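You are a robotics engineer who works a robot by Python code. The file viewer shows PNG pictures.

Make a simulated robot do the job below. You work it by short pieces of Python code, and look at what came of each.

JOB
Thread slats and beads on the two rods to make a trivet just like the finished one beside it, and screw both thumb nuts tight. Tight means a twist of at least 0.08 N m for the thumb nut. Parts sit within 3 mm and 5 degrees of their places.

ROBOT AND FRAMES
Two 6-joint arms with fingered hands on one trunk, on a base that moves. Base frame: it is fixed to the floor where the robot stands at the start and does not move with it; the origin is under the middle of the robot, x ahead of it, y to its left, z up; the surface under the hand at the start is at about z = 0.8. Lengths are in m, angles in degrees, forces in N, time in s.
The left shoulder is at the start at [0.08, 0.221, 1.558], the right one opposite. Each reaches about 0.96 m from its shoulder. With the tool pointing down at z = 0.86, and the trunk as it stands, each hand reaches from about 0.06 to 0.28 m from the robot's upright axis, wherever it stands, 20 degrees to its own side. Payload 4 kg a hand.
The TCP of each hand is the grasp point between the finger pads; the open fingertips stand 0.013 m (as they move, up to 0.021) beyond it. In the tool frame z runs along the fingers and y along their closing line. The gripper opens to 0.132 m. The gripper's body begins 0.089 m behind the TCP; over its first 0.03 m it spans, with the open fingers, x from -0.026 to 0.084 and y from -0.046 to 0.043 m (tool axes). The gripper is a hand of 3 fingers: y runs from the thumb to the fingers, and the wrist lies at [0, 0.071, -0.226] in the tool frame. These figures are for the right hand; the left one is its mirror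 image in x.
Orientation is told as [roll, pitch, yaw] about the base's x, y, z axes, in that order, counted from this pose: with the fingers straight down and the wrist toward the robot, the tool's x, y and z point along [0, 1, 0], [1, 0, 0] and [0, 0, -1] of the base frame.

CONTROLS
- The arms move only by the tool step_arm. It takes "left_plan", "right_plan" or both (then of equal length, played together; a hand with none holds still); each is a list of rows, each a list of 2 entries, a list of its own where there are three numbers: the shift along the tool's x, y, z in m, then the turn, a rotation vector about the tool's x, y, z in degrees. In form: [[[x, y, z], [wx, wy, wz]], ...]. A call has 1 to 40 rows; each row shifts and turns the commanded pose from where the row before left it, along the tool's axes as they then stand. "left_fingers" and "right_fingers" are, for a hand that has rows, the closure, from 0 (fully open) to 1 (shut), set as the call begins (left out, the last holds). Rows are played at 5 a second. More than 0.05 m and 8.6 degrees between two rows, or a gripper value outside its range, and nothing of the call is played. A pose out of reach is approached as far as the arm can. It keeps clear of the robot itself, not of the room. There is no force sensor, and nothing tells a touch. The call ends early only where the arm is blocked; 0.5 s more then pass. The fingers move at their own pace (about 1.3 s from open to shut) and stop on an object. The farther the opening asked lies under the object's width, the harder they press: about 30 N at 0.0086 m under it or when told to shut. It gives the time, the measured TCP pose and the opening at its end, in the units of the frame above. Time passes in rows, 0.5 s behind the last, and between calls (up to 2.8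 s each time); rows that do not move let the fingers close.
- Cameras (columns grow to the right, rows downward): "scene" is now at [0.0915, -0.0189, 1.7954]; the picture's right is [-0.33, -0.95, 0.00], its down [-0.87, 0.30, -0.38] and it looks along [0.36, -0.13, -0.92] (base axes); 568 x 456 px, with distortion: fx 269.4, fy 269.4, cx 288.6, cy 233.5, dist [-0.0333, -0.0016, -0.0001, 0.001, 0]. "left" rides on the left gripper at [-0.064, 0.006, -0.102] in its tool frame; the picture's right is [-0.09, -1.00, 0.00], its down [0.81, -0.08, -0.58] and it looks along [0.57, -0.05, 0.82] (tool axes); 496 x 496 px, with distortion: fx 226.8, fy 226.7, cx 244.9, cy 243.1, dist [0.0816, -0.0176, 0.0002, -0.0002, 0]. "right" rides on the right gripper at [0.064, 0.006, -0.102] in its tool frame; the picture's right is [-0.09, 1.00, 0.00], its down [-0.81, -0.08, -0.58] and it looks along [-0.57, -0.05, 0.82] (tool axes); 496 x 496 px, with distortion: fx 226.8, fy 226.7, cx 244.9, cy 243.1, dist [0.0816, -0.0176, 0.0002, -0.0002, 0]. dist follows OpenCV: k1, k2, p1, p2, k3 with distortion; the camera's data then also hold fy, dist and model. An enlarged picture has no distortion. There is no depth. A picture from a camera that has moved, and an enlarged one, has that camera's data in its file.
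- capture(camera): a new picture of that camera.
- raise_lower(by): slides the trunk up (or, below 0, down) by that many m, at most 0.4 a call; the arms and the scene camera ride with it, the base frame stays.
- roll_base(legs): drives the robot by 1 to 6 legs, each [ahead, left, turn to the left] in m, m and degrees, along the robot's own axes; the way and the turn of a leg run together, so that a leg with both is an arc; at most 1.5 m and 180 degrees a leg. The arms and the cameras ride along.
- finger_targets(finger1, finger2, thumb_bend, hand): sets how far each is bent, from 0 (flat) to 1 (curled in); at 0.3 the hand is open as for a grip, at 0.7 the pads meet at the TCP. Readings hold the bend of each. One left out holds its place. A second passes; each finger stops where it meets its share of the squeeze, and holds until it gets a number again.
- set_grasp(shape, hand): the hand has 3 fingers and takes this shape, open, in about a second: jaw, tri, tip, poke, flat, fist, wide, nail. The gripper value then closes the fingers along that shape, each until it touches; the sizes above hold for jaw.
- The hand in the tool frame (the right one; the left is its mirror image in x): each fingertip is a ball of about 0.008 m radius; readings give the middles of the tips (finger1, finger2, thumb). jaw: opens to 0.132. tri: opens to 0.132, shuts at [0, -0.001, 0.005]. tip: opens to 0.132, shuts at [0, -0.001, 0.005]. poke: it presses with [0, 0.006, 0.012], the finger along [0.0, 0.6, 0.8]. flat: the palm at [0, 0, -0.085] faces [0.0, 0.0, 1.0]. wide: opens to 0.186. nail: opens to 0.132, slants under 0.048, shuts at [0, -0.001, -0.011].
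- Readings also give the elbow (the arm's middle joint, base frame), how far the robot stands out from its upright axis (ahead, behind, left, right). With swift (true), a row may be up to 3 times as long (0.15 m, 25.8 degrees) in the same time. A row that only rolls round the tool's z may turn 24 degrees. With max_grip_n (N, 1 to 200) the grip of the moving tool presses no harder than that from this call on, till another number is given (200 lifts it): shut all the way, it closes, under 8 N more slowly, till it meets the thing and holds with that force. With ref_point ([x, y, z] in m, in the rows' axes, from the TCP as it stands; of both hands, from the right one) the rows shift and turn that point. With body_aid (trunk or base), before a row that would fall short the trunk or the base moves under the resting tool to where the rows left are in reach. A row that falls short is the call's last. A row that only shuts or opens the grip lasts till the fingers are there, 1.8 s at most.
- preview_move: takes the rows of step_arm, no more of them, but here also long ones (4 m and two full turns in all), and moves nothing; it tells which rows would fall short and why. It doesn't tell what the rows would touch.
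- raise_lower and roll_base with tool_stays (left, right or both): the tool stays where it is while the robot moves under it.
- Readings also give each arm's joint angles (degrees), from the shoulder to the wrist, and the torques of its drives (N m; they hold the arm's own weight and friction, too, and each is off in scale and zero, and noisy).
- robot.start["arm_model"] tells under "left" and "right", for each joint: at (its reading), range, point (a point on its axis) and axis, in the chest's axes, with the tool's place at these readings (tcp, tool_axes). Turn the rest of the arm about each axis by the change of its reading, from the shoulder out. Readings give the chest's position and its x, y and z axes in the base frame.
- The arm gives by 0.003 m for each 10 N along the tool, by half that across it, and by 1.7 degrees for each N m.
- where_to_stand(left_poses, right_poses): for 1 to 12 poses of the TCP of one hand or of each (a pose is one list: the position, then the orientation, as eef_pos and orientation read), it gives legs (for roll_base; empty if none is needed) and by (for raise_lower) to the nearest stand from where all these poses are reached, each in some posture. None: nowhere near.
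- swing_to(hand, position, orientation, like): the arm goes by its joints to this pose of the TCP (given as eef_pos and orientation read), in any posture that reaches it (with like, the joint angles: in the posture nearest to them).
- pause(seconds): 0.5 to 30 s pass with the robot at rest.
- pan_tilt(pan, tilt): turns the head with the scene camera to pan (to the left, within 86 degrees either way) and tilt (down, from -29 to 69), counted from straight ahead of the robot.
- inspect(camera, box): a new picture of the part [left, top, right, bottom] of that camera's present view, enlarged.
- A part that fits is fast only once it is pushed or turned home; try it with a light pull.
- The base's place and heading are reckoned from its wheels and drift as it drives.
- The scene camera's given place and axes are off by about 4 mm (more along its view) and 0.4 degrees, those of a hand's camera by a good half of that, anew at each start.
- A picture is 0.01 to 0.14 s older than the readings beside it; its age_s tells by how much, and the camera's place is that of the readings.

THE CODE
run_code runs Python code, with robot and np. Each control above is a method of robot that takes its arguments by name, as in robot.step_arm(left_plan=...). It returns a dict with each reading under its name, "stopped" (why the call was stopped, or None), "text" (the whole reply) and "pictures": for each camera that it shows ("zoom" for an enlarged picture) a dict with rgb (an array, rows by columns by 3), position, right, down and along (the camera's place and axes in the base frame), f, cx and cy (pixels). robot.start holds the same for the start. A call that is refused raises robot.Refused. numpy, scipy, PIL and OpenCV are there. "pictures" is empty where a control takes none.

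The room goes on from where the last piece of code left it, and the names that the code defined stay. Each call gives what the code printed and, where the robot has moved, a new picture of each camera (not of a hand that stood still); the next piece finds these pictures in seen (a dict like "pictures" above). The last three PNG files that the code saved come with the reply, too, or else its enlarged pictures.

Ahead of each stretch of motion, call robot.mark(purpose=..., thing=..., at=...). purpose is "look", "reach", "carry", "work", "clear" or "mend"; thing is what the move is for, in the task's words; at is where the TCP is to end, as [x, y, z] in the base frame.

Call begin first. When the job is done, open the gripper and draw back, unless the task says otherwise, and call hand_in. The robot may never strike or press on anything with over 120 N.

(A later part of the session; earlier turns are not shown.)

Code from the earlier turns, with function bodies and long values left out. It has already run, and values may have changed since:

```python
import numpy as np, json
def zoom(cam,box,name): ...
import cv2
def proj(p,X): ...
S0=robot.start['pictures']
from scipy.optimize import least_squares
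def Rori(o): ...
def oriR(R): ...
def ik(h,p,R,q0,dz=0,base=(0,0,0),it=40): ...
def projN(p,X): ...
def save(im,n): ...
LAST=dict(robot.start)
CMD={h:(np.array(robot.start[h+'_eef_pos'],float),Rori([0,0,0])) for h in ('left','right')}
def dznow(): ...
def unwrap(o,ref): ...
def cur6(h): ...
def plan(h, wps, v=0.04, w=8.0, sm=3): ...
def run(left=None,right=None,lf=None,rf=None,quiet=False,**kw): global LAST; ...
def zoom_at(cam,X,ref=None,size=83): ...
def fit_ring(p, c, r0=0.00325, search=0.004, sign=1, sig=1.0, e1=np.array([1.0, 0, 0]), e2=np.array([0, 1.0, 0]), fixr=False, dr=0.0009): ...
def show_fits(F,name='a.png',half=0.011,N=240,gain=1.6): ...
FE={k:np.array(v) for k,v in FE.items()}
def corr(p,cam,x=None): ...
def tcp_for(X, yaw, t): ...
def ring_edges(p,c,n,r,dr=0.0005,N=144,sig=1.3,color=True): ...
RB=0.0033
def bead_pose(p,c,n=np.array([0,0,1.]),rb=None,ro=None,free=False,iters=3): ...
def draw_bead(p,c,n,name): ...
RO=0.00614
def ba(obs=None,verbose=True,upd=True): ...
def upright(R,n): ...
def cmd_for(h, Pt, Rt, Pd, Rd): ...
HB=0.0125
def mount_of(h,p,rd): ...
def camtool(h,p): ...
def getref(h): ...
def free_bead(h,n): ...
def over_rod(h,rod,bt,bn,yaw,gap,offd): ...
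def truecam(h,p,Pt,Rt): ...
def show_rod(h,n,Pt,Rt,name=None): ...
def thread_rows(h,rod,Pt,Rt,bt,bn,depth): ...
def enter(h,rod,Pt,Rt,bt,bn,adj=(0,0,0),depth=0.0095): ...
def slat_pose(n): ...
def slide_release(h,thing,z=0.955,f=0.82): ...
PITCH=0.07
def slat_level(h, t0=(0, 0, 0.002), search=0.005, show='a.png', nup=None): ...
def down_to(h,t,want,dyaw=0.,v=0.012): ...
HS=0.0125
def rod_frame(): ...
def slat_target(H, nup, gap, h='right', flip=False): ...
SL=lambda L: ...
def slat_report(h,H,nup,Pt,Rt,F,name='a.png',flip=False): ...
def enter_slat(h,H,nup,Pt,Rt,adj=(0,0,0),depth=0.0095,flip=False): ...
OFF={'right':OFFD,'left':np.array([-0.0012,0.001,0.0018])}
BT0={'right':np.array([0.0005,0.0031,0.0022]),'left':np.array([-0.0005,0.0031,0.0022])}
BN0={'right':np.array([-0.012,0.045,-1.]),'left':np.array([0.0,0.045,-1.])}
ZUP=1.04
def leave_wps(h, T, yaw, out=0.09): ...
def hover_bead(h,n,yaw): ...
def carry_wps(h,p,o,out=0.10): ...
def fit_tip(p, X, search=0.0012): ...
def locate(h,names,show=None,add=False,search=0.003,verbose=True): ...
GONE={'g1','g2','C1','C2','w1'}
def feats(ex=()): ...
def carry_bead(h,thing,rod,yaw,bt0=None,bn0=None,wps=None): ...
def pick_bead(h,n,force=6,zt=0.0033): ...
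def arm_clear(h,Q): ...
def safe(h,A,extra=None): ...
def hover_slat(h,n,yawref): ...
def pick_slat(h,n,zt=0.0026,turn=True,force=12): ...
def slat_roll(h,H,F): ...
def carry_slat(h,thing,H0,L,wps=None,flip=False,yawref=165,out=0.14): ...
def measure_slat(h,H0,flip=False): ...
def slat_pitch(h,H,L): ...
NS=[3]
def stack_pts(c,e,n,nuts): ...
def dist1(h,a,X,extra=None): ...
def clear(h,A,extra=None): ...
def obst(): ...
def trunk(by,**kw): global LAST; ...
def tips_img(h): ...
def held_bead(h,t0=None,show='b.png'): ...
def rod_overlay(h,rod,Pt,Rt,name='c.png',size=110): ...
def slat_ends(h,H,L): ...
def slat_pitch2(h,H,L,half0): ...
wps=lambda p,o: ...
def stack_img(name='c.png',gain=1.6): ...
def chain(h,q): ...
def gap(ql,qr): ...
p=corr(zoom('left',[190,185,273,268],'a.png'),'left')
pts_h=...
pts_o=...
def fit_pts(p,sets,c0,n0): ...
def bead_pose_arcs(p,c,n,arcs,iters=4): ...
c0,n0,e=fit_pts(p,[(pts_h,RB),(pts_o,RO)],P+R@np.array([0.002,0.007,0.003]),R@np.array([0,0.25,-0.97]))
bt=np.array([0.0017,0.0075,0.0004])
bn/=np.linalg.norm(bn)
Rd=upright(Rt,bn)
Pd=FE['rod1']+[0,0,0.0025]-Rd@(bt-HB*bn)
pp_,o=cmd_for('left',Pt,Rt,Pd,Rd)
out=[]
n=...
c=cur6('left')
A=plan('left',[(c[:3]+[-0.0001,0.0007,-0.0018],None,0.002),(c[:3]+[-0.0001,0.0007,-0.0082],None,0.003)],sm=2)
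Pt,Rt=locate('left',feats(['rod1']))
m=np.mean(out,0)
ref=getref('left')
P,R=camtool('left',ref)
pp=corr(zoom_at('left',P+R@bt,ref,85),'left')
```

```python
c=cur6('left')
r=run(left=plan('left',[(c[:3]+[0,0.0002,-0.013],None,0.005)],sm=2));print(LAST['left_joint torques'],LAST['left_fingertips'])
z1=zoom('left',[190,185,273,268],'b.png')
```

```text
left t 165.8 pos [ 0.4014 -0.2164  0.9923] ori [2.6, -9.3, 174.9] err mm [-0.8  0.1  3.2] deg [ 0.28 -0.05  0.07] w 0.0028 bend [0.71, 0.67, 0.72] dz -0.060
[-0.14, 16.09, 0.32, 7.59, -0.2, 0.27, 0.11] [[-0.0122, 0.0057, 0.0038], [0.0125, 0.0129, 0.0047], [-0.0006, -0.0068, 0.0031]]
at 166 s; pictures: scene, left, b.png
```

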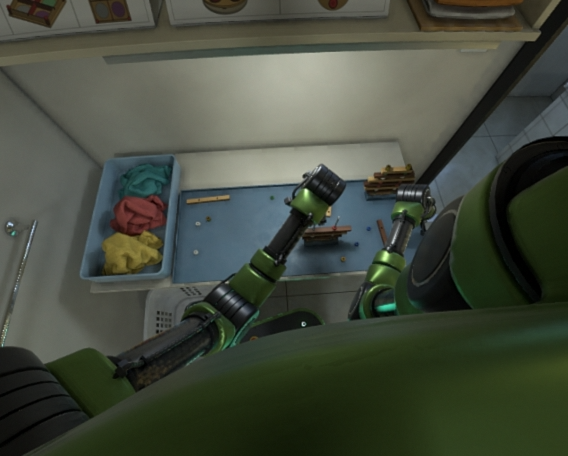

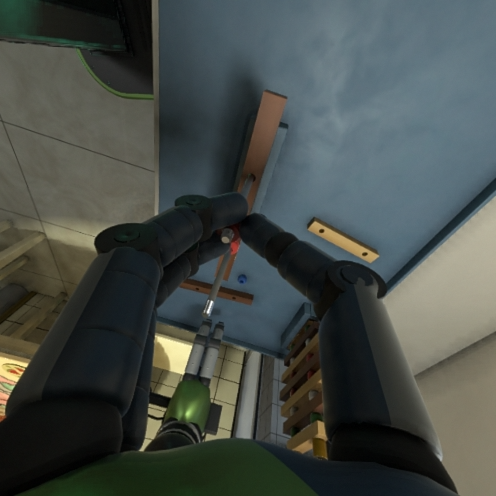

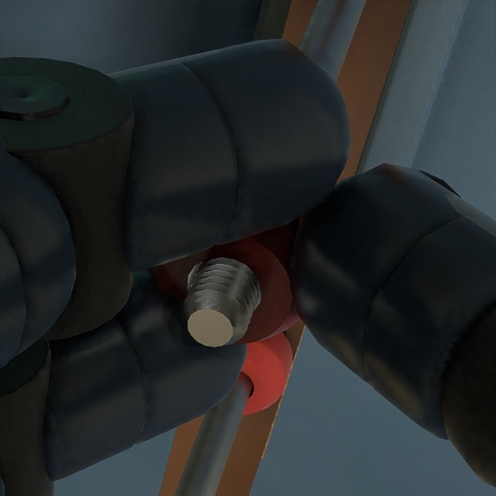

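```python
def pick_bead(h,n,force=6,zt=0.0028):
    t=free_bead(h,n);assert abs(t[0])<0.006 and abs(t[1]-0.003)<0.006 and 0.015<t[2]<0.032
    sx=1 if h=='right' else -1;W=np.array([0.0002*sx,0.0028,zt])
    r=run(**{h:down_to(h,t,W)},quiet=True);tq=LAST[h+'_joint torques']
    t=free_bead(h,n)
    if abs(t[0]-W[0])>0.0017 or abs(t[1]-W[1])>0.0022 or not 0.0021<t[2]<0.0036:
        c=cur6(h);run(**{h:plan(h,[(c[:3]+CMD[h][1]@((t-W)*[0.8,0.8,0.8]),None,0.004)],sm=1)},quiet=True);t=free_bead(h,n)
    r=run(**{h:np.array([cur6(h)]),h[0]+'f':1.0},max_grip_n=force);print(tq,LAST[h+'_joint torques'],LAST[h+'_fingertips'])
    GONE.add(n);bt,bn=held_bead(h)
    ft=np.array(LAST[h+'_fingertips']);g=ft[:2,1].mean()-ft[2,1]
    assert 0.0185<g<0.029 and abs(ft[0,1]-ft[1,1])<0.003 and abs(bt[0])<0.0017 and bt[1]<0.0048 and bt[2]<0.004 and abs(bn[2])>0.995,'poor grip'
    return bt,bn
robot.mark(purpose='clear',thing='red bead',at=[0.402,-0.217,1.04])
r=run(left=np.array([cur6('left')]),lf=0.78)
z1=zoom('left',[160,100,320,260],'c.png')
T,Th,yawA=hover_slat('left','A',-190);print(T,yawA)
for y in(-191.7,-188,-186,-185,-184):
    for z in(0,0.03,0.08):
        q,e=ik('left',T+[0,0,z],Rori([0,0,y]),[-12,32,36,-11,-30,-160],dznow());print(y,z,q.round(),round(e,4))
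```

```text
left t 167.1 pos [ 0.4014 -0.2165  0.9923] ori [2.7, -9.2, 174.8] err mm [-0.8 -0.   3.2] deg [ 0.18 -0.14 -0.01] w 0.0298 bend [0.61, 0.61, 0.62] dz -0.060
[0.6801 0.1032 0.8234] -191.67928710450508
-191.7 0 [ -11.   32.   38.    1.  -30. -172.] 0.036
-191.7 0.03 [ -11.   29.   49.    1.  -38. -172.] 0.0352
-191.7 0.08 [ -11.   26.   62.    1.  -48. -172.] 0.0345
-188 0 [ -11.   32.   38.   -4.  -30. -172.] 0.006
-188 0.03 [ -11.   29.   49.   -4.  -38. -172.] 0.0096
-188 0.08 [ -11.   26.   62.   -3.  -48. -172.] 0.0129
-186 0 [ -12.   32.   38.   -7.  -30. -169.] 0.0
-186 0.03 [ -12.   29.   49.   -6.  -38. -171.] 0.0
-186 0.08 [ -12.   26.   62.   -5.  -48. -172.] 0.0013
-185 0 [ -12.   32.   38.   -9.  -31. -167.] 0.0
-185 0.03 [ -12.   29.   49.   -7.  -38. -169.] 0.0
-185 0.08 [ -12.   26.   62.   -6.  -48. -171.] 0.0
-184 0 [ -12.   32.   38.  -10.  -31. -165.] 0.0
-184 0.03 [ -12.   29.   49.   -8.  -38. -167.] 0.0
-184 0.08 [ -12.   26.   62.   -7.  -48. -169.] 0.0
at 167 s; pictures: scene, left, c.png
```

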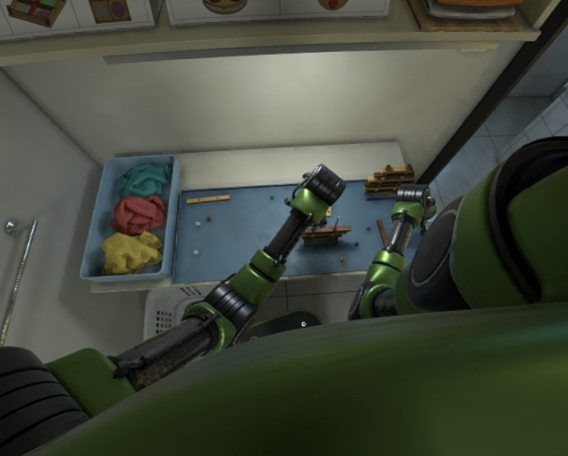

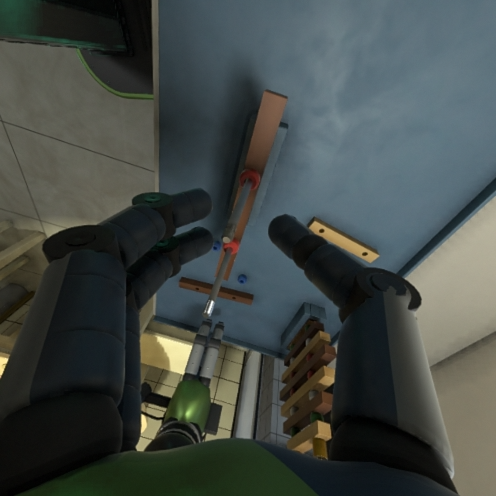

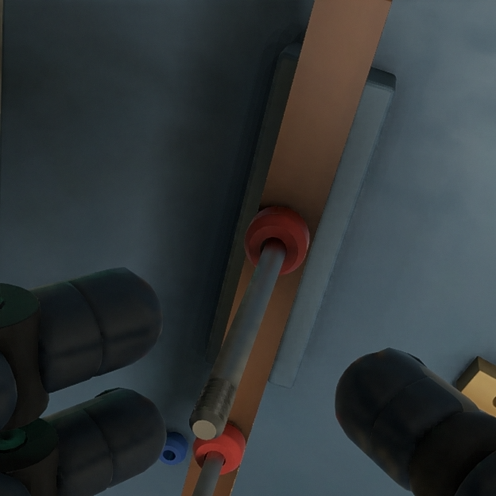

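```python
p=corr(robot.inspect(camera='left',box=[230,170,480,480])['pictures']['zoom'],'left');P,R=camtool('left',p)
s=0.00015;ii,jj=np.mgrid[0:700,0:600];Y=-jj*s;Z=-0.085+ii*s
X=P+Y[...,None]*R[:,1]+Z[...,None]*R[:,2];u,v=projN(p,X);im=np.clip(cv2.remap(p['rgb'],u.astype('f4'),v.astype('f4'),cv2.INTER_CUBIC)*2.0,0,255).astype('u1')
for k in range(0,9):
    j=int(k*0.01/s);cv2.line(im,(j,0),(j,700),(255,255,0),1);cv2.putText(im,str(-k*10),(j+2,12),0,.4,(255,255,255),1)
for k in range(-8,2):
    i=int((k*0.01+0.085)/s);cv2.line(im,(0,i),(600,i),(255,255,0),1);cv2.putText(im,str(k*10),(2,i-2),0,.4,(255,255,255),1)
save(im,'a.png');print(LAST['left_fingertips'])
pl=corr(S0['left'],'left');zK2=corr(zoom('scene',[175,150,270,226],'b.png'),'scene')
```

```text
[[-0.0116, 0.0239, 0.0051], [0.0123, 0.023, 0.004], [0.0002, -0.023, 0.0044]]
at 167 s; pictures: a.png, b.png
```

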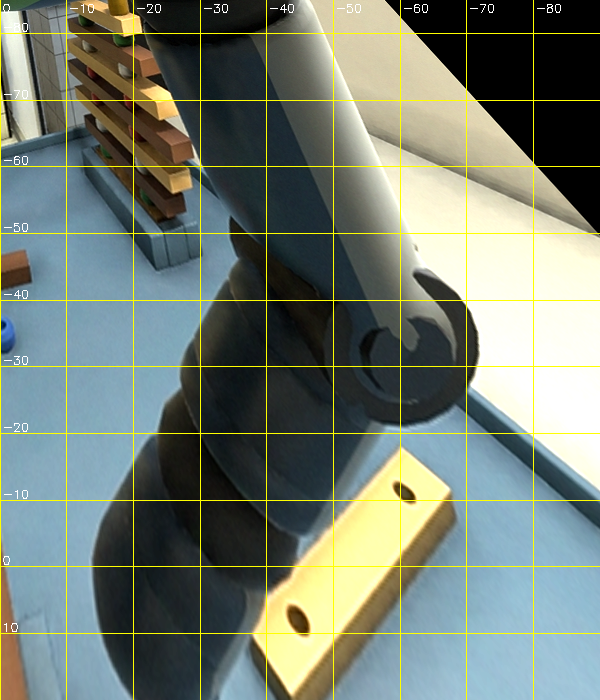

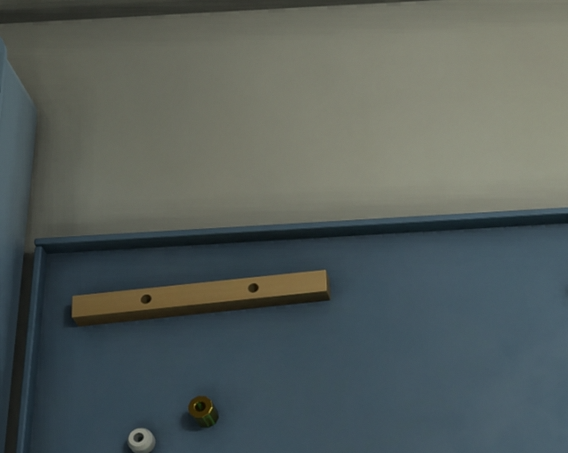

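```python
def slat_level(h,t0=(0,0,0.002),search=0.005,show='a.png',nup=None,ang0=0.):
    ref=getref(h);P,R=camtool(h,ref);F=[];ax=np.array([np.cos(np.radians(ang0)),np.sin(np.radians(ang0)),0])
    for s in(1,-1):
        X=P+R@(np.array(t0)+s*PITCH/2*ax);p=corr(zoom_at(h,X,ref),h)
        F.append(fit_ring(p,X,r0=0.0035,search=search,sig=1.2))
    o=ref['position'];n=np.array([0,0,1.]) if nup is None else R@nup
    D=[(f['c']-o)/-((f['c']-o)@n) for f in F];k=PITCH/np.linalg.norm(D[0]-D[1]);H=[R.T@(o+k*d-P) for d in D]
    rr=[f['r']*np.linalg.norm(k*d)/np.linalg.norm(f['c']-o) for f,d in zip(F,D)]
    print('holes in tool mm',(H[0]*1000).round(2),(H[1]*1000).round(2),'ang %.2f'%np.degrees(np.arctan2(H[0][1]-H[1][1],H[0][0]-H[1][0])),'r',(np.array(rr)*1000).round(3),'res',[round(f['res'],2) for f in F])
    if show:show_fits(F,show,half=0.012,N=400)
    return np.array(H),F
yaw=-185.;T=tcp_for(slat_pose('A')[0],yaw,(0,-0.0003));T[2]=0.8234;Th=T-OFF['left']+[0,0,0.022]
robot.mark(purpose='reach',thing='light slat',at=T.tolist())
c=cur6('left')
A=plan('left',[([c[0],c[1],1.035],None),([0.48,-0.125,1.02],-178),([0.66,0.08,0.90],-180),(Th+[0,0,0.02],-184,0.03),(Th,yaw,0.015)]);safe('left',A)
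r=run(left=A)
H,F=slat_level('left',(0,0,0.025),ang0=6.7)
```

```text
left n 17 maxerr 0.0000 qmin [ -56.   16.   45.  -28.  -89. -169.] qmax [ -12.   30.   94.   -7.  -36. -131.] end [ -12.   30.   45.   -7.  -36. -169.]
 clearance rod1 [-3, -3, -2, 14, 29, 60, 83, 114, 149, 184, 205, 224, 247, 272, 293, 306, 310, 311]
left t 171.2 pos [0.6813 0.1034 0.8429] ori [0.0, 0.0, 175.0] err mm [ 0.5 -0.6 -0.1] deg [ 0.  0. -0.] w 0.029 bend [0.61, 0.61, 0.62] dz -0.059
holes in tool mm [35.23  4.9  22.92] [-34.28  -3.32  22.85] ang 6.75 r [3.609 3.553] res [0.03, 0.03]
at 171 s; pictures: scene, left, a.png
```

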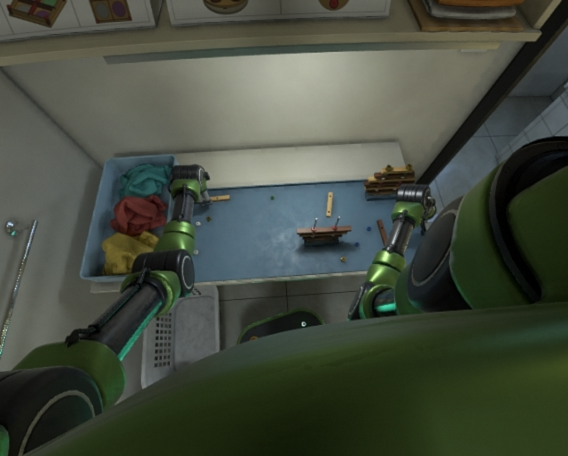

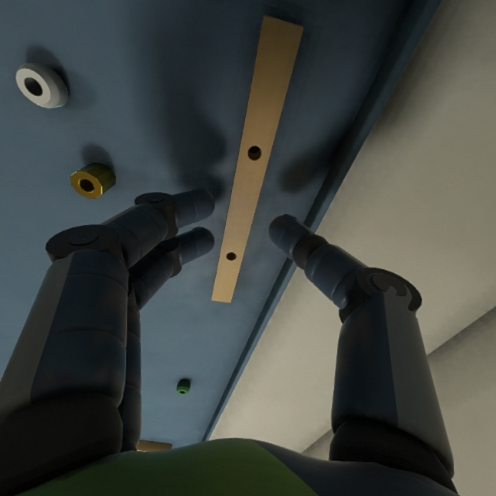

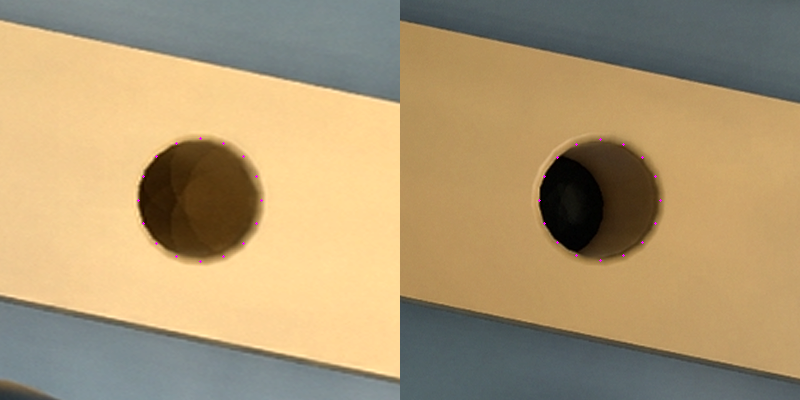

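```python
r=run(left=down_to('left',H.mean(0),(0,0.0,0.0022)));print(LAST['left_joint torques'])
H,F=slat_level('left',(0,0,0.0024),ang0=6.7,show=None)
assert H[:,2].mean()<0.0036
r=run(left=np.array([cur6('left')]),lf=1.0,max_grip_n=12);print(LAST['left_joint torques'],LAST['left_fingertips'])
GONE.update(['A1','A2'])
H0,F=slat_level('left',(0,0,0.002),ang0=3.4)
half0=slat_ends('left',H0,0.166)[1];print(half0)
z1=zoom('left',[150,100,340,290],'b.png')
```

```text
left t 172.3 pos [0.6795 0.1015 0.8235] ori [0.0, -0.1, 175.0] err mm [-0.4 -2.1  1.2] deg [ 0.01  0.1  -0.  ] w 0.029 bend [0.61, 0.61, 0.62] dz -0.059
[0.4, 19.46, 0.28, 6.92, -0.1, 0.5, 0.09]
holes in tool mm [34.45  3.8   3.32] [-35.07  -4.39   3.18] ang 6.71 r [3.614 3.556] res [0.03, 0.03]
left t 173.8 pos [0.6796 0.1015 0.8234] ori [0.0, -0.1, 175.0] err mm [-0.3 -2.1  1.1] deg [ 0.01  0.1  -0.  ] w 0.0127 bend [0.66, 0.65, 0.67] dz -0.059
[1.31, 19.46, 0.76, 7.9, 0.0, 0.49, 0.01] [[-0.0122, 0.0151, 0.0055], [0.0119, 0.0157, 0.0057], [-0.0003, -0.0117, 0.0041]]
holes in tool mm [34.68  4.06  2.7 ] [-35.22   0.34   2.56] ang 3.05 r [3.609 3.556] res [0.06, 0.03]
{1: 0.08249999999999977}
at 174 s; pictures: scene, left, a.png, b.png
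```

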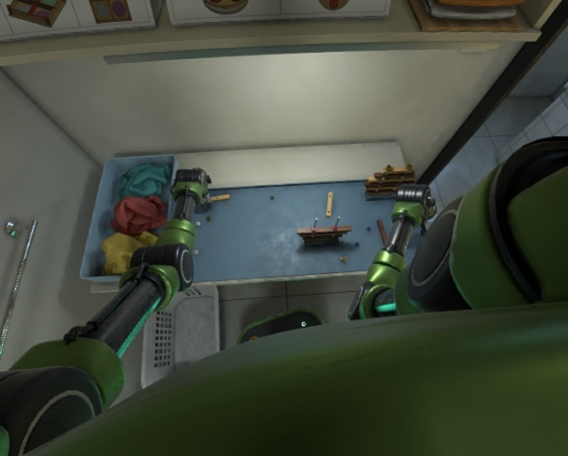

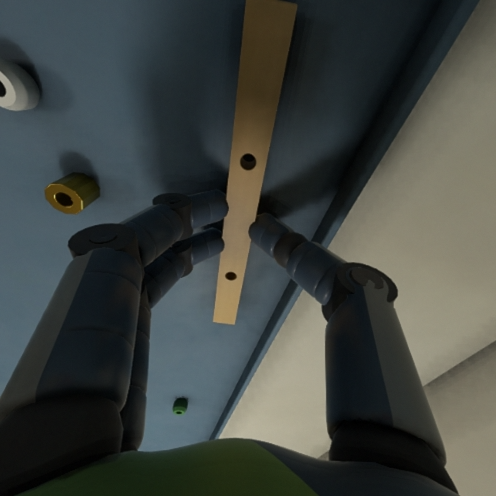

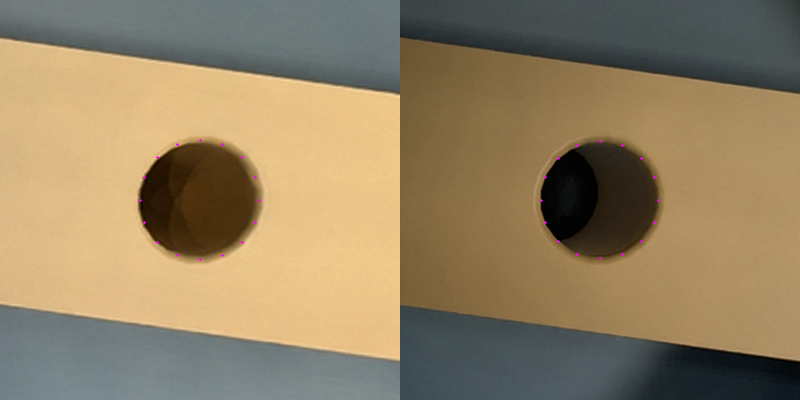

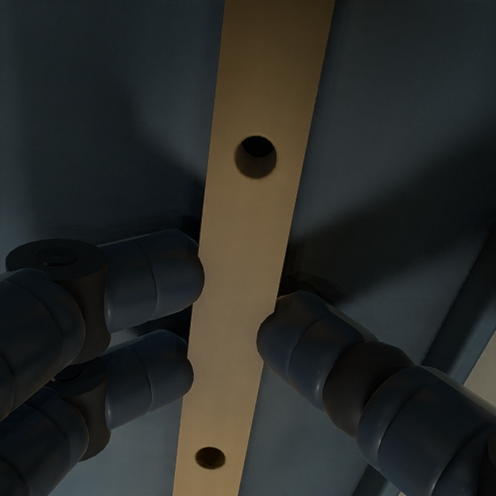

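```python
def measure_slat(h,H0,flip=False):
    Pt,Rt=locate(h,feats(['rod1','rod2']),add=True)
    ex=H0[0]-H0[1];ex/=np.linalg.norm(ex);n0=np.array([0,0,-1.]);n0-=ex*(ex@n0)
    H,F=slat_level(h,H0.mean(0),search=0.003,show=None,nup=n0,ang0=np.degrees(np.arctan2(ex[1],ex[0])));print('moved in grip mm',((H-H0)*1000).round(2).tolist())
    nup=slat_roll(h,H,F);slat_report(h,H,nup,Pt,Rt,F,flip=flip)
    return Pt,Rt,H,nup
def carry_slat(h,thing,H0,L,wps=None,flip=False,yawref=165,out=0.14,roll=0.02):
    n0=np.array([0,roll,-1.]);n0/=np.linalg.norm(n0)
    Pd,Rd=slat_target(H0,n0,0.0055,flip=flip);o=unwrap(oriR(Rd),yawref);p=Pd-OFF[h]
    robot.mark(purpose='carry',thing=thing,at=[p[0],p[1],0.8375+0.025*NS[0]])
    A=plan(h,wps(p,o) if wps else carry_wps(h,p,o,out));safe(h,A,SL(L));run(**{h:A})
    return measure_slat(h,H0,flip)
c=cur6('left')
wps=lambda p,o:[(c[:3]+[0,0,0.025],-184.5,0.012),(c[:3]+[-0.02,-0.025,0.08],-183),([0.50,-0.10,ZUP-0.005],[o[0],o[1],-187]),(p+[0,0,0.024],o,0.035),(p,o,0.01)]
Pt,Rt,H,nup=carry_slat('left','light slat',H0,0.166,wps,yawref=-192,roll=0.05)
H2=slat_pitch2('left',H,0.166,half0)
z1=zoom('left',[120,0,360,345],'b.png')
```

```text
left n 21 maxerr 0.0000 qmin [ -62.   17.   38.  -28.  -87. -168.] qmax [ -12.   32.   96.   -8.  -31. -133.] end [ -62.   24.   85.  -28.  -84. -133.]
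 clearance rod1 [309, 309, 308, 303, 290, 273, 253, 236, 209, 175, 142, 109, 80, 57, 42, 26, 23, 21, 15, 6, 1, -1]
 clearance rod2 [378, 377, 376, 370, 357, 338, 317, 297, 267, 233, 198, 164, 131, 99, 67, 39, 25, 21, 15, 7, 1, -1]
 clearance basket [36, 36, 36, 36, 43, 60, 89, 123, 157, 192, 227, 262, 296, 327, 356, 386, 415, 444, 462, 466, 464, 464]
left t 178.5 pos [ 0.3901 -0.2517  1.0215] ori [0.1, -3.0, 168.6] err mm [1.6 0.5 4.4] deg [-0.11  0.16  0.2 ] w 0.0116 bend [0.66, 0.66, 0.68] dz -0.059
true-cmd mm [ 0.46 -0.13  3.89] deg [-0.1   0.19  0.23] W [ 0.5  0.1 -1.1] cost 1.9 used ['E1', 'E2', 'F1', 'b1', 'b2'] bad ['F2']
holes in tool mm [34.74  2.86  3.12] [-35.19  -0.19   2.98] ang 2.50 r [3.508 3.565] res [0.03, 0.03]
moved in grip mm [[0.06, -1.2, 0.42], [0.03, -0.53, 0.42]]
hole bottom offset mm -0.05 -0.3 score 5.6
rod2 hole bottom minus tip mm [2.08 0.34 6.6 ]
rod1 hole bottom minus tip mm [1.17 0.64 6.46]
ends {1: 0.08264000000000025} {1: 0.08249999999999977} holes [[34.81, 2.86, 3.19], [-35.12, -0.21, 3.24]] pitch deg -0.04
at 178 s; pictures: scene, left, a.png, b.png
```

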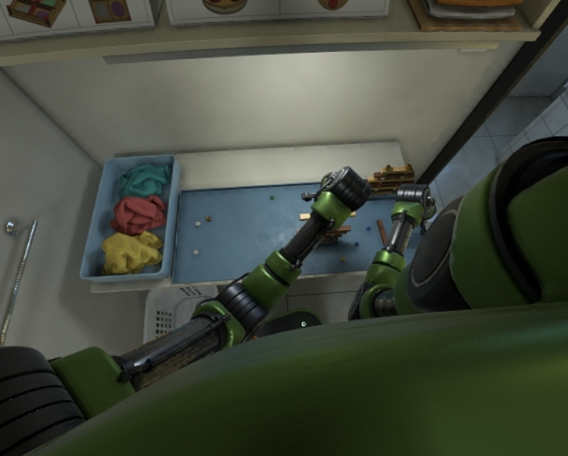

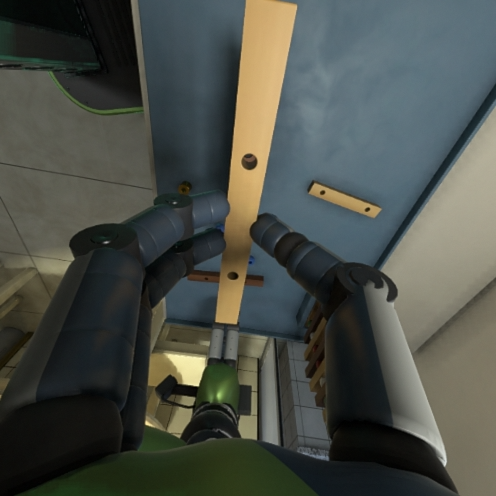

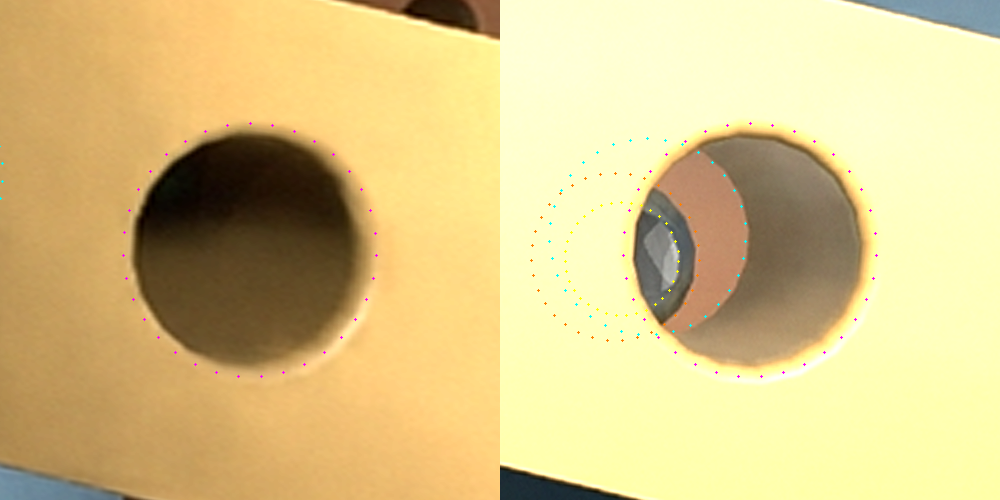

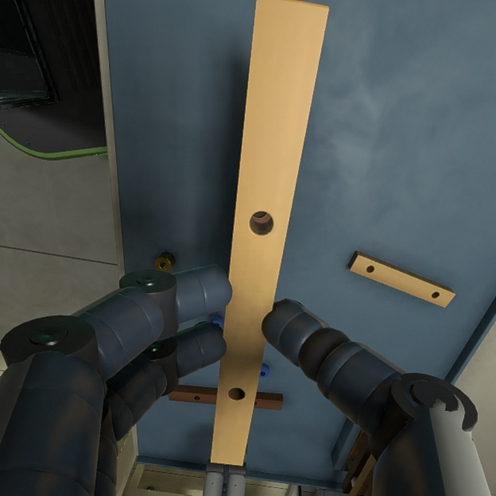

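```python
def slat_err(H,nup,Pt,Rt): return np.array([(Pt+Rt@(Hh-HS*nup)-FE[r]) for Hh,r in zip(H,('rod2','rod1'))])
Pd,Rd=slat_target(H2,nup,0.0025);p,o=cmd_for('left',Pt,Rt,Pd,Rd)
run(left=plan('left',[(p,o,0.002)],w=2,sm=2))
Pt,Rt,H,nup=measure_slat('left',H2)
e=slat_err(H,nup,Pt,Rt);assert np.abs(e[:,:2]).max()<0.0012
enter_slat('left',H,nup,Pt,Rt,adj=np.r_[0.35*e[:,:2].mean(0),0])
```

```text
left t 179.6 pos [ 0.3871 -0.2523  1.0169] ori [-0.3, -1.5, 167.7] err mm [0.6 0.3 3.6] deg [0.11 0.23 0.06] w 0.0116 bend [0.66, 0.66, 0.68] dz -0.059
true-cmd mm [0.87 0.01 3.64] deg [0.19 0.22 0.05] W [ 1.3  1.1 -0.6] cost 3.1 used ['E1', 'E2', 'F1', 'b2'] bad ['F2', 'b1']
holes in tool mm [34.83  2.85  3.22] [-35.11  -0.21   3.27] ang 2.51 r [3.488 3.564] res [0.03, 0.03]
moved in grip mm [[0.01, -0.01, 0.03], [0.01, -0.01, 0.03]]
hole bottom offset mm -0.1 -0.3 score 5.9
rod2 hole bottom minus tip mm [0.29 0.23 2.05]
rod1 hole bottom minus tip mm [0.52 0.23 2.38]
left t 180.9 pos [ 0.3867 -0.2525  1.0049] ori [0.2, -1.1, 167.5] err mm [0.5 0.1 3.3] deg [-0.17 -0.03 -0.32] w 0.0116 bend [0.66, 0.66, 0.68] dz -0.059
[0.91, 17.51, 0.33, 6.84, -0.31, 0.29, 0.09]
at 181 s; pictures: scene, left, a.png
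```

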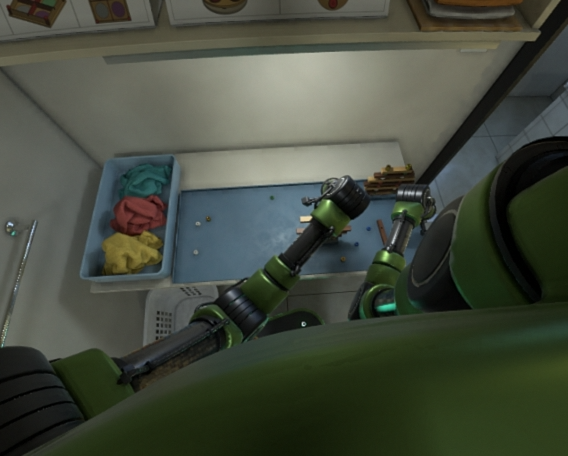

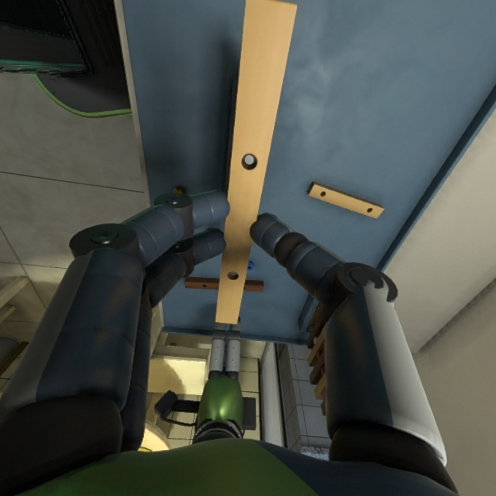

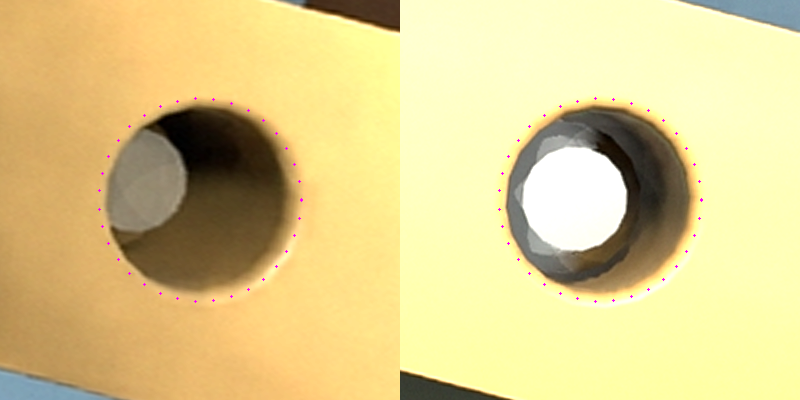

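```python
slide_release('left','light slat',z=0.9372,f=0.81);NS[0]=5
z1=zoom('left',[140,20,360,300],'c.png')
T,Th=hover_bead('left','w4',-160)
robot.mark(purpose='reach',thing='white bead',at=T.tolist())
A=plan('left',leave_wps('left',Th,-160,out=0.14));safe('left',A)
r=run(left=A,lf=0.83)
stack_img('a.png')
bt,bn=pick_bead('left','w4',zt=0.0026)
```

```text
left t 183.5 pos [ 0.386  -0.2524  0.9404] ori [0.2, -1.1, 167.6] err mm [-0.2  0.2  3.2] deg [-0.17 -0.03 -0.22] w 0.0274 bend [0.63, 0.63, 0.62] dz -0.059
left n 20 maxerr 0.0000 qmin [ -62.   -6.   76.  -30.  -89. -145.] qmax [  -9.   23.  111.  -22.  -53. -127.] end [  -9.   -5.   93.  -23.  -53. -143.]
 clearance rod1 [7, 7, 7, 7, 11, 20, 26, 56, 89, 122, 150, 179, 209, 239, 255, 271, 289, 303, 309, 309, 309]
 clearance rod2 [7, 7, 7, 11, 25, 53, 87, 122, 157, 188, 217, 246, 277, 296, 313, 333, 354, 369, 376, 377, 377]
 clearance stack [0, 0, 16, 50, 77, 87, 86, 86, 92, 105, 123, 146, 171, 194, 220, 248, 276, 282, 281, 278, 277]
 clearance basket [468, 470, 477, 490, 483, 454, 422, 390, 358, 323, 288, 248, 208, 168, 128, 90, 56, 34, 28, 28, 28]
left t 188.2 pos [0.4861 0.1937 0.8437] ori [0.2, -0.2, -160.0] err mm [0.6 0.  1.3] deg [-0.26  0.12  0.  ] w 0.0236 bend [0.63, 0.63, 0.63] dz -0.061
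w4 in tool mm [ 0.51  3.66 24.15] q 0.91
w4 in tool mm [-0.38  2.7   2.27] q 0.96
left t 190.8 pos [0.4849 0.1925 0.8236] ori [0.1, -0.2, -160.0] err mm [-0.  -0.2  2.8] deg [-0.16  0.15  0.  ] w 0.0053 bend [0.68, 0.71, 0.68] dz -0.061
[0.73, 8.28, 0.34, 7.69, -0.38, 0.38, 0.15] [0.76, 8.23, 0.32, 7.8, -0.26, 0.37, 0.09] [[-0.0117, 0.0121, 0.0047], [0.0126, 0.0065, 0.0049], [-0.0004, -0.0113, 0.0034]]
bead top in tool mm [-2.71  2.46  1.46] lean(tool x,y) deg [-0.7  3.7] sd z 0.02 q 0.90
Traceback (most recent call last):
  File "code85", line 9, in <module>
    bt,bn=pick_bead('left','w4',zt=0.0026)
          ~~~~~~~~~^^^^^^^^^^^^^^^^^^^^^^^
  File "code79", line 12, in pick_bead
    assert 0.0185<g<0.029 and abs(ft[0,1]-ft[1,1])<0.003 and abs(bt[0])<0.0017 and bt[1]<0.0048 and bt[2]<0.004 and abs(bn[2])>0.995,'poor grip'
           ^^^^^^^^^^^^^^^^^^^^^^^^^^^^^^^^^^^^^^^^^^^^^^^^^^^^^^^^^^^^^^^^^^^^^^^^^^^^^^^^^^^^^^^^^^^^^^^^^^^^^^^^^^^^^^^^^^^^^^^^^
AssertionError: poor grip
at 191 s; pictures: scene, left, c.png, a.png, b.png
```

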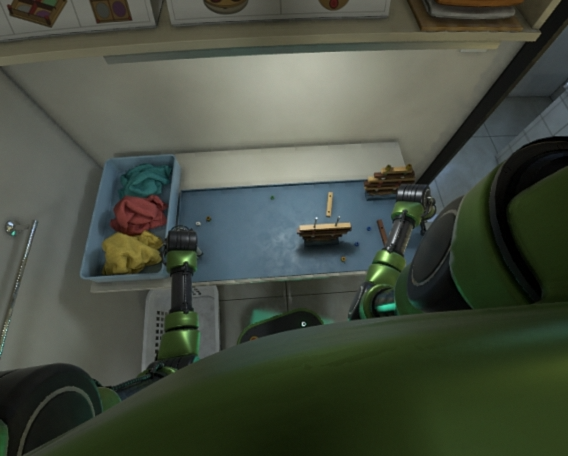

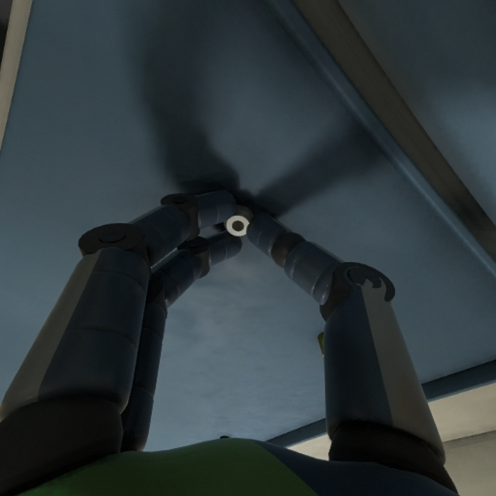

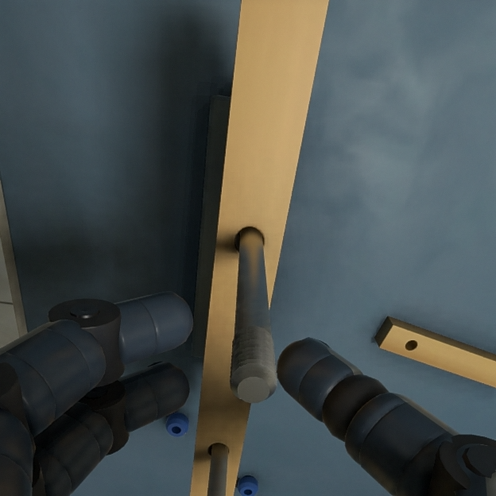

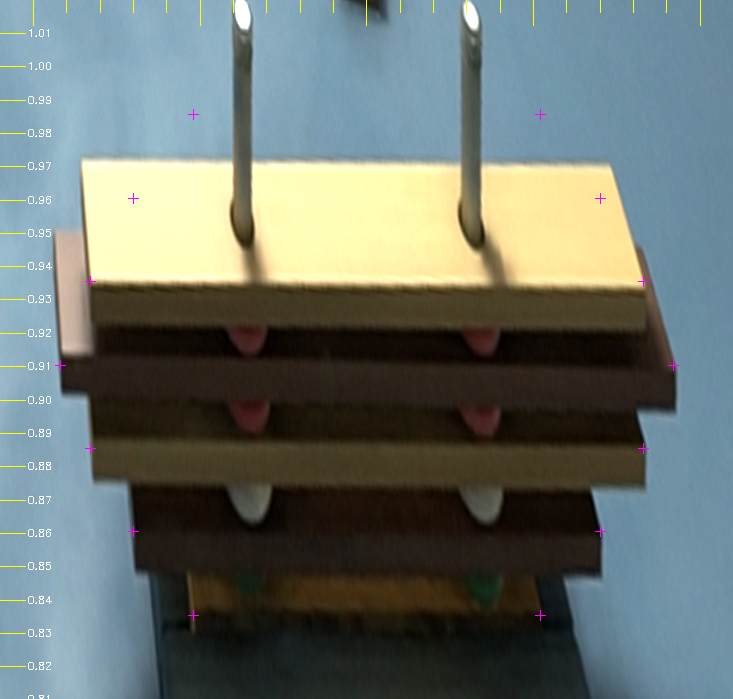

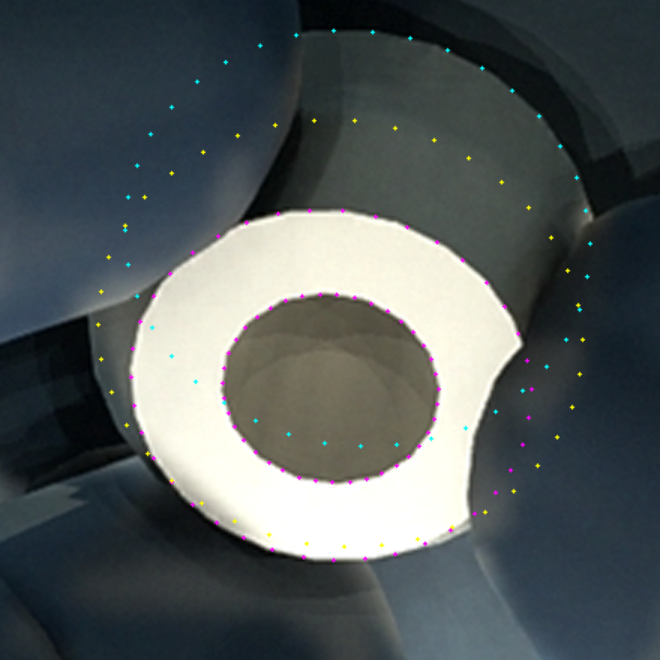

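```python
def carry_bead(h,thing,rod,yaw,bt0=None,bn0=None,wps=None):
    bn0=BN0[h] if bn0 is None else bn0;bt0=BT0[h] if bt0 is None else bt0
    p,o=over_rod(h,rod,bt0,bn0/np.linalg.norm(bn0),yaw,0.0045,OFF[h])
    robot.mark(purpose='carry',thing=thing,at=[p[0],p[1],max(0.945,0.8255+0.025*NS[0])])
    A=plan(h,wps(p,o) if wps else carry_wps(h,p,o));safe(h,A);run(**{h:A});print(LAST[h+'_fingertips'])
    Pt,Rt=locate(h,feats([rod]),show='a.png',add=True)
    bt,bn=held_bead(h,bt0);e=Pt+Rt@(bt-HB*bn)-FE[rod]
    print('bottom minus rod mm',(e*1000).round(2),'lean',np.degrees((Rt@bn)[:2]).round(1))
    return Pt,Rt,bt,bn
OFF['left']=np.array([0.0,-0.0004,0.003])
bt,bn=held_bead('left',show=None)
Pt,Rt,bt,bn=carry_bead('left','white bead','rod2',-188,bt,bn*[1,0.7,1],wps=lambda p,o:carry_wps('left',p,o,out=0.2))
```

```text
bead top in tool mm [-2.7   2.45  1.48] lean(tool x,y) deg [-0.7  3.7] sd z 0.02 q 0.90
left n 22 maxerr 0.0000 qmin [ -65.   -6.   76.  -31.  -92. -143.] qmax [  -9.   30.  112.  -23.  -51. -126.] end [ -65.   29.   76.  -31.  -84. -126.]
 clearance rod1 [307, 307, 307, 302, 291, 275, 258, 246, 221, 191, 164, 139, 109, 78, 49, 24, 21, 21, 29, 45, 49, 48, 48]
 clearance rod2 [375, 375, 374, 368, 356, 338, 319, 302, 289, 259, 230, 203, 176, 144, 113, 82, 52, 26, 19, 13, 5, 0, -2]
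 clearance basket [28, 29, 29, 32, 43, 73, 111, 150, 190, 230, 270, 310, 346, 374, 401, 428, 456, 486, 514, 532, 533, 531, 530]
left t 195.7 pos [ 0.3797 -0.289   1.0168] ori [-0.6, -2.8, 172.3] err mm [ 0.8 -0.3  2.5] deg [-0.11  0.19  0.29] w 0.0047 bend [0.68, 0.7, 0.68] dz -0.059
[[-0.0122, 0.0112, 0.005], [0.0126, 0.0065, 0.0049], [0.0004, -0.0112, 0.0042]]
  rod1 seen minus map mm [ 0.08 -0.31] r 1.985 res 0.01 n 72
true-cmd mm [ 0.34 -0.39  3.21] deg [-0.14  0.18  0.29] W [0.5 1.1 0.3] cost 2.4 used ['E1', 'E2', 'F2', 'b2', 'rod1'] bad ['F1', 'b1']
bead top in tool mm [-2.38  1.71  1.53] lean(tool x,y) deg [1.8 2.6] sd z 0.02 q 0.86
bottom minus rod mm [1.05 0.11 4.63] lean [-0.2 -2.4]
at 196 s; pictures: scene, left, a.png, b.png
```

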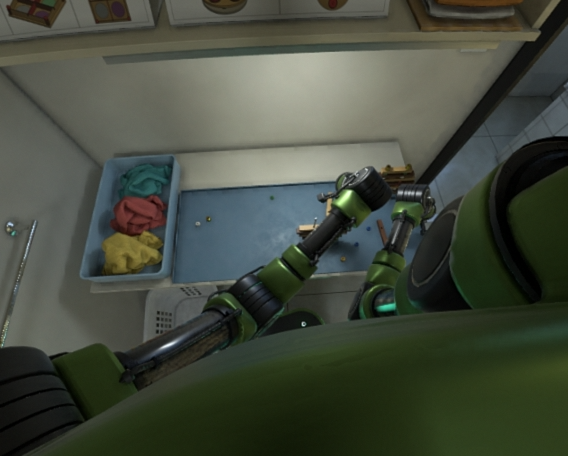

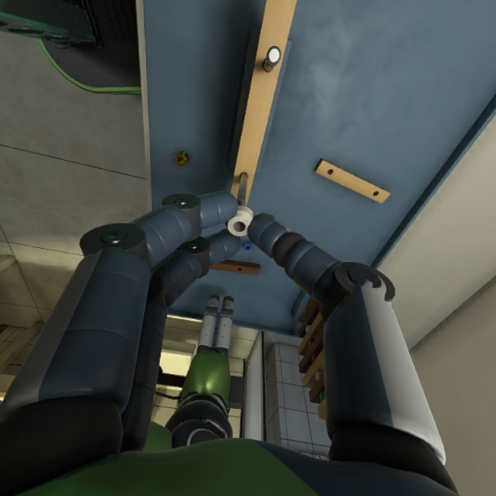

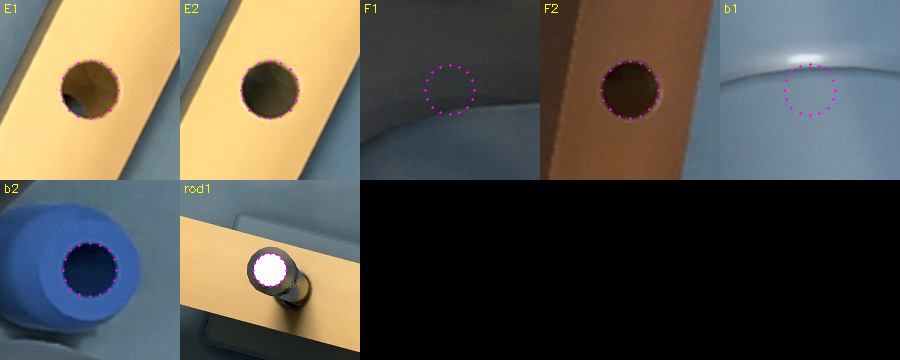

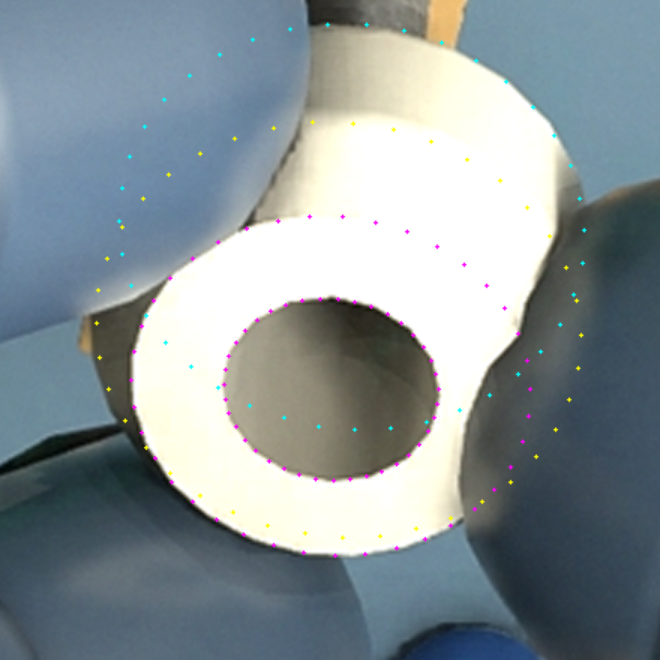

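```python
enter('left','rod2',Pt,Rt,bt,bn)
```

```text
left t 197.3 pos [ 0.3787 -0.2872  1.0027] ori [1.7, -2.6, 171.8] err mm [0.8 1.  2.4] deg [-0.    0.14 -0.11] w 0.0047 bend [0.68, 0.7, 0.68] dz -0.059
[1.68, 18.1, 0.15, 7.32, -0.41, 0.33, 0.17]
at 197 s; pictures: scene, left, b.png
```

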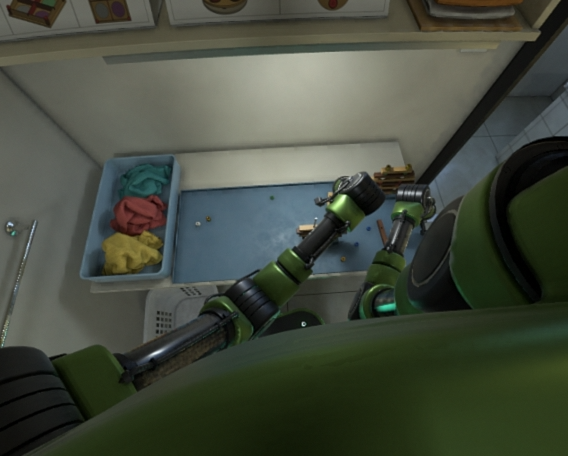

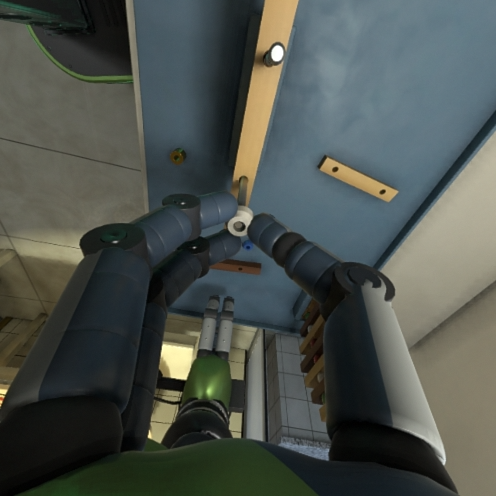

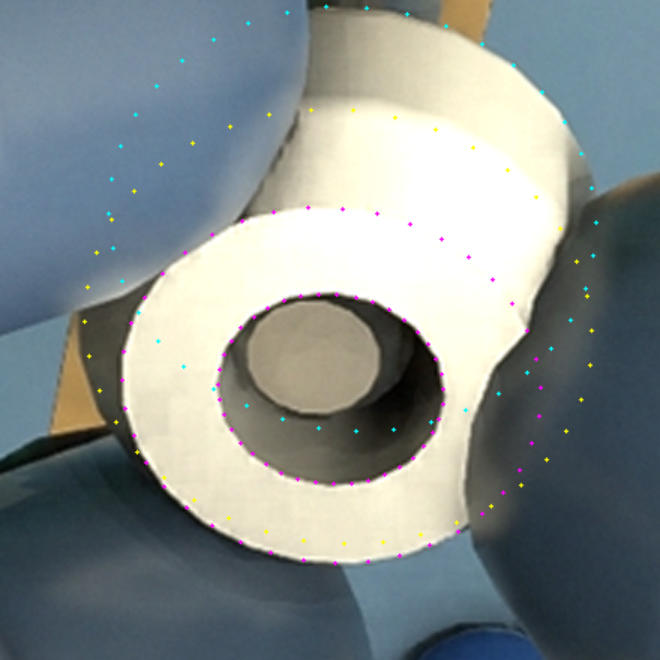

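```python
def pick_bead(h,n,force=6,zt=0.0028):
    t=free_bead(h,n);assert abs(t[0])<0.006 and abs(t[1]-0.003)<0.006 and 0.015<t[2]<0.032
    sx=1 if h=='right' else -1;W=np.array([0.0002*sx,0.0028,zt])
    r=run(**{h:down_to(h,t,W)},quiet=True);tq=LAST[h+'_joint torques']
    t=free_bead(h,n)
    if abs(t[0]-W[0])>0.0017 or abs(t[1]-W[1])>0.0022 or not 0.0021<t[2]<0.0036:
        c=cur6(h);run(**{h:plan(h,[(c[:3]+CMD[h][1]@((t-W)*[0.8,0.8,0.8]),None,0.004)],sm=1)},quiet=True);t=free_bead(h,n)
    r=run(**{h:np.array([cur6(h)]),h[0]+'f':1.0},max_grip_n=force);print(tq,LAST[h+'_joint torques'],LAST[h+'_fingertips'])
    GONE.add(n);bt,bn=held_bead(h)
    ft=np.array(LAST[h+'_fingertips']);g=ft[:2,1].mean()-ft[2,1]
    assert 0.0185<g<0.029 and ft[:2,1].max()<0.0138 and abs(bt[0])<0.0032 and bt[1]<0.0048 and bt[2]<0.004 and abs(bn[2])>0.995,'poor grip'
    return bt,bn
slide_release('left','white bead',z=0.953,f=0.83)
z1=zoom('left',[170,130,320,280],'c.png')
T,Th=hover_bead('left','w3',-165)
robot.mark(purpose='reach',thing='white bead',at=T.tolist())
A=plan('left',leave_wps('left',Th,-165,out=0.19));safe('left',A)
r=run(left=A)
bt,bn=pick_bead('left','w3',zt=0.0028)
Pt,Rt,bt,bn=carry_bead('left','white bead','rod1',-185,bt,bn*[1,0.7,1],wps=lambda p,o:carry_wps('left',p,o,out=0.14))
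```

```text
left t 199.9 pos [ 0.3789 -0.2876  0.9557] ori [1.7, -2.6, 171.8] err mm [1.  0.6 2.7] deg [-0.    0.14 -0.11] w 0.0217 bend [0.63, 0.63, 0.63] dz -0.059
left n 20 maxerr 0.0000 qmin [ -64.    8.   71.  -31.  -88. -148.] qmax [ -10.   28.  102.  -20.  -49. -121.] end [ -10.   12.   72.  -21.  -49. -147.]
 clearance rod1 [34, 41, 43, 37, 23, 21, 21, 37, 71, 102, 130, 161, 194, 222, 236, 255, 277, 293, 300, 301, 301]
 clearance rod2 [-3, -3, -3, -2, 18, 37, 68, 103, 137, 169, 199, 231, 264, 279, 298, 320, 343, 361, 369, 371, 371]
 clearance stack [3, 10, 33, 64, 84, 87, 86, 86, 88, 99, 117, 138, 159, 185, 212, 242, 266, 274, 273, 270, 270]
 clearance basket [503, 505, 513, 519, 498, 465, 432, 401, 369, 336, 300, 260, 219, 179, 139, 100, 64, 41, 35, 34, 34]
left t 204.3 pos [0.5941 0.1637 0.8455] ori [0.0, 0.0, -165.1] err mm [0.3 0.5 3.7] deg [ 0.   0.  -0.1] w 0.0224 bend [0.63, 0.63, 0.63] dz -0.060
w3 in tool mm [ 0.75  3.03 24.32] q 0.90
w3 in tool mm [0.63 3.48 2.61] q 0.96
left t 207.2 pos [0.5938 0.1633 0.8233] ori [-0.1, 0.0, -165.1] err mm [0.  1.1 3. ] deg [ 0.1   0.03 -0.1 ] w 0.0042 bend [0.68, 0.71, 0.68] dz -0.060
[0.68, 14.63, -0.15, 7.78, -0.28, 0.55, 0.08] [0.06, 13.69, 0.48, 7.91, -0.2, 0.37, 0.12] [[-0.0123, 0.0122, 0.0054], [0.0123, 0.0065, 0.0048], [-0.0006, -0.0101, 0.0036]]
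bead top in tool mm [-1.46  3.98  1.88] lean(tool x,y) deg [-2.7  3.2] sd z 0.01 q 0.80
left n 20 maxerr 0.0000 qmin [ -60.    8.   68.  -32.  -91. -147.] qmax [ -10.   23.  103.  -20.  -46. -131.] end [ -60.   22.   87.  -32.  -88. -131.]
 clearance rod1 [300, 300, 299, 294, 283, 265, 247, 233, 218, 187, 159, 133, 107, 77, 48, 26, 19, 14, 6, 0, -2]
 clearance basket [27, 29, 35, 38, 49, 77, 115, 154, 194, 233, 272, 310, 345, 375, 401, 429, 456, 473, 474, 471, 470]
left t 211.7 pos [ 0.3991 -0.2195  1.0182] ori [-2.7, -2.4, 175.0] err mm [0.8 0.4 3.5] deg [-0.01  0.16 -0.05] w 0.0033 bend [0.68, 0.7, 0.68] dz -0.059
[[-0.0117, 0.0111, 0.0045], [0.0113, 0.0061, 0.0055], [0.0, -0.0105, 0.0042]]
  rod2 seen minus map mm [ 0.17 -0.32] r 1.982 res 0.02 n 72
true-cmd mm [0.61 0.02 3.28] deg [-0.05  0.11 -0.04] W [0.4 0.1 0.3] cost 1.1 used ['g3', 'E1', 'E2', 'F1', 'F2', 'b2', 'rod2'] bad ['b1']
bead top in tool mm [-1.03  4.09  2.37] lean(tool x,y) deg [1.2 5.1] sd z 0.07 q 0.68
bottom minus rod mm [1.11 0.82 4.32] lean [-3.  -3.6]
at 212 s; pictures: scene, left, c.png, a.png, b.png
```

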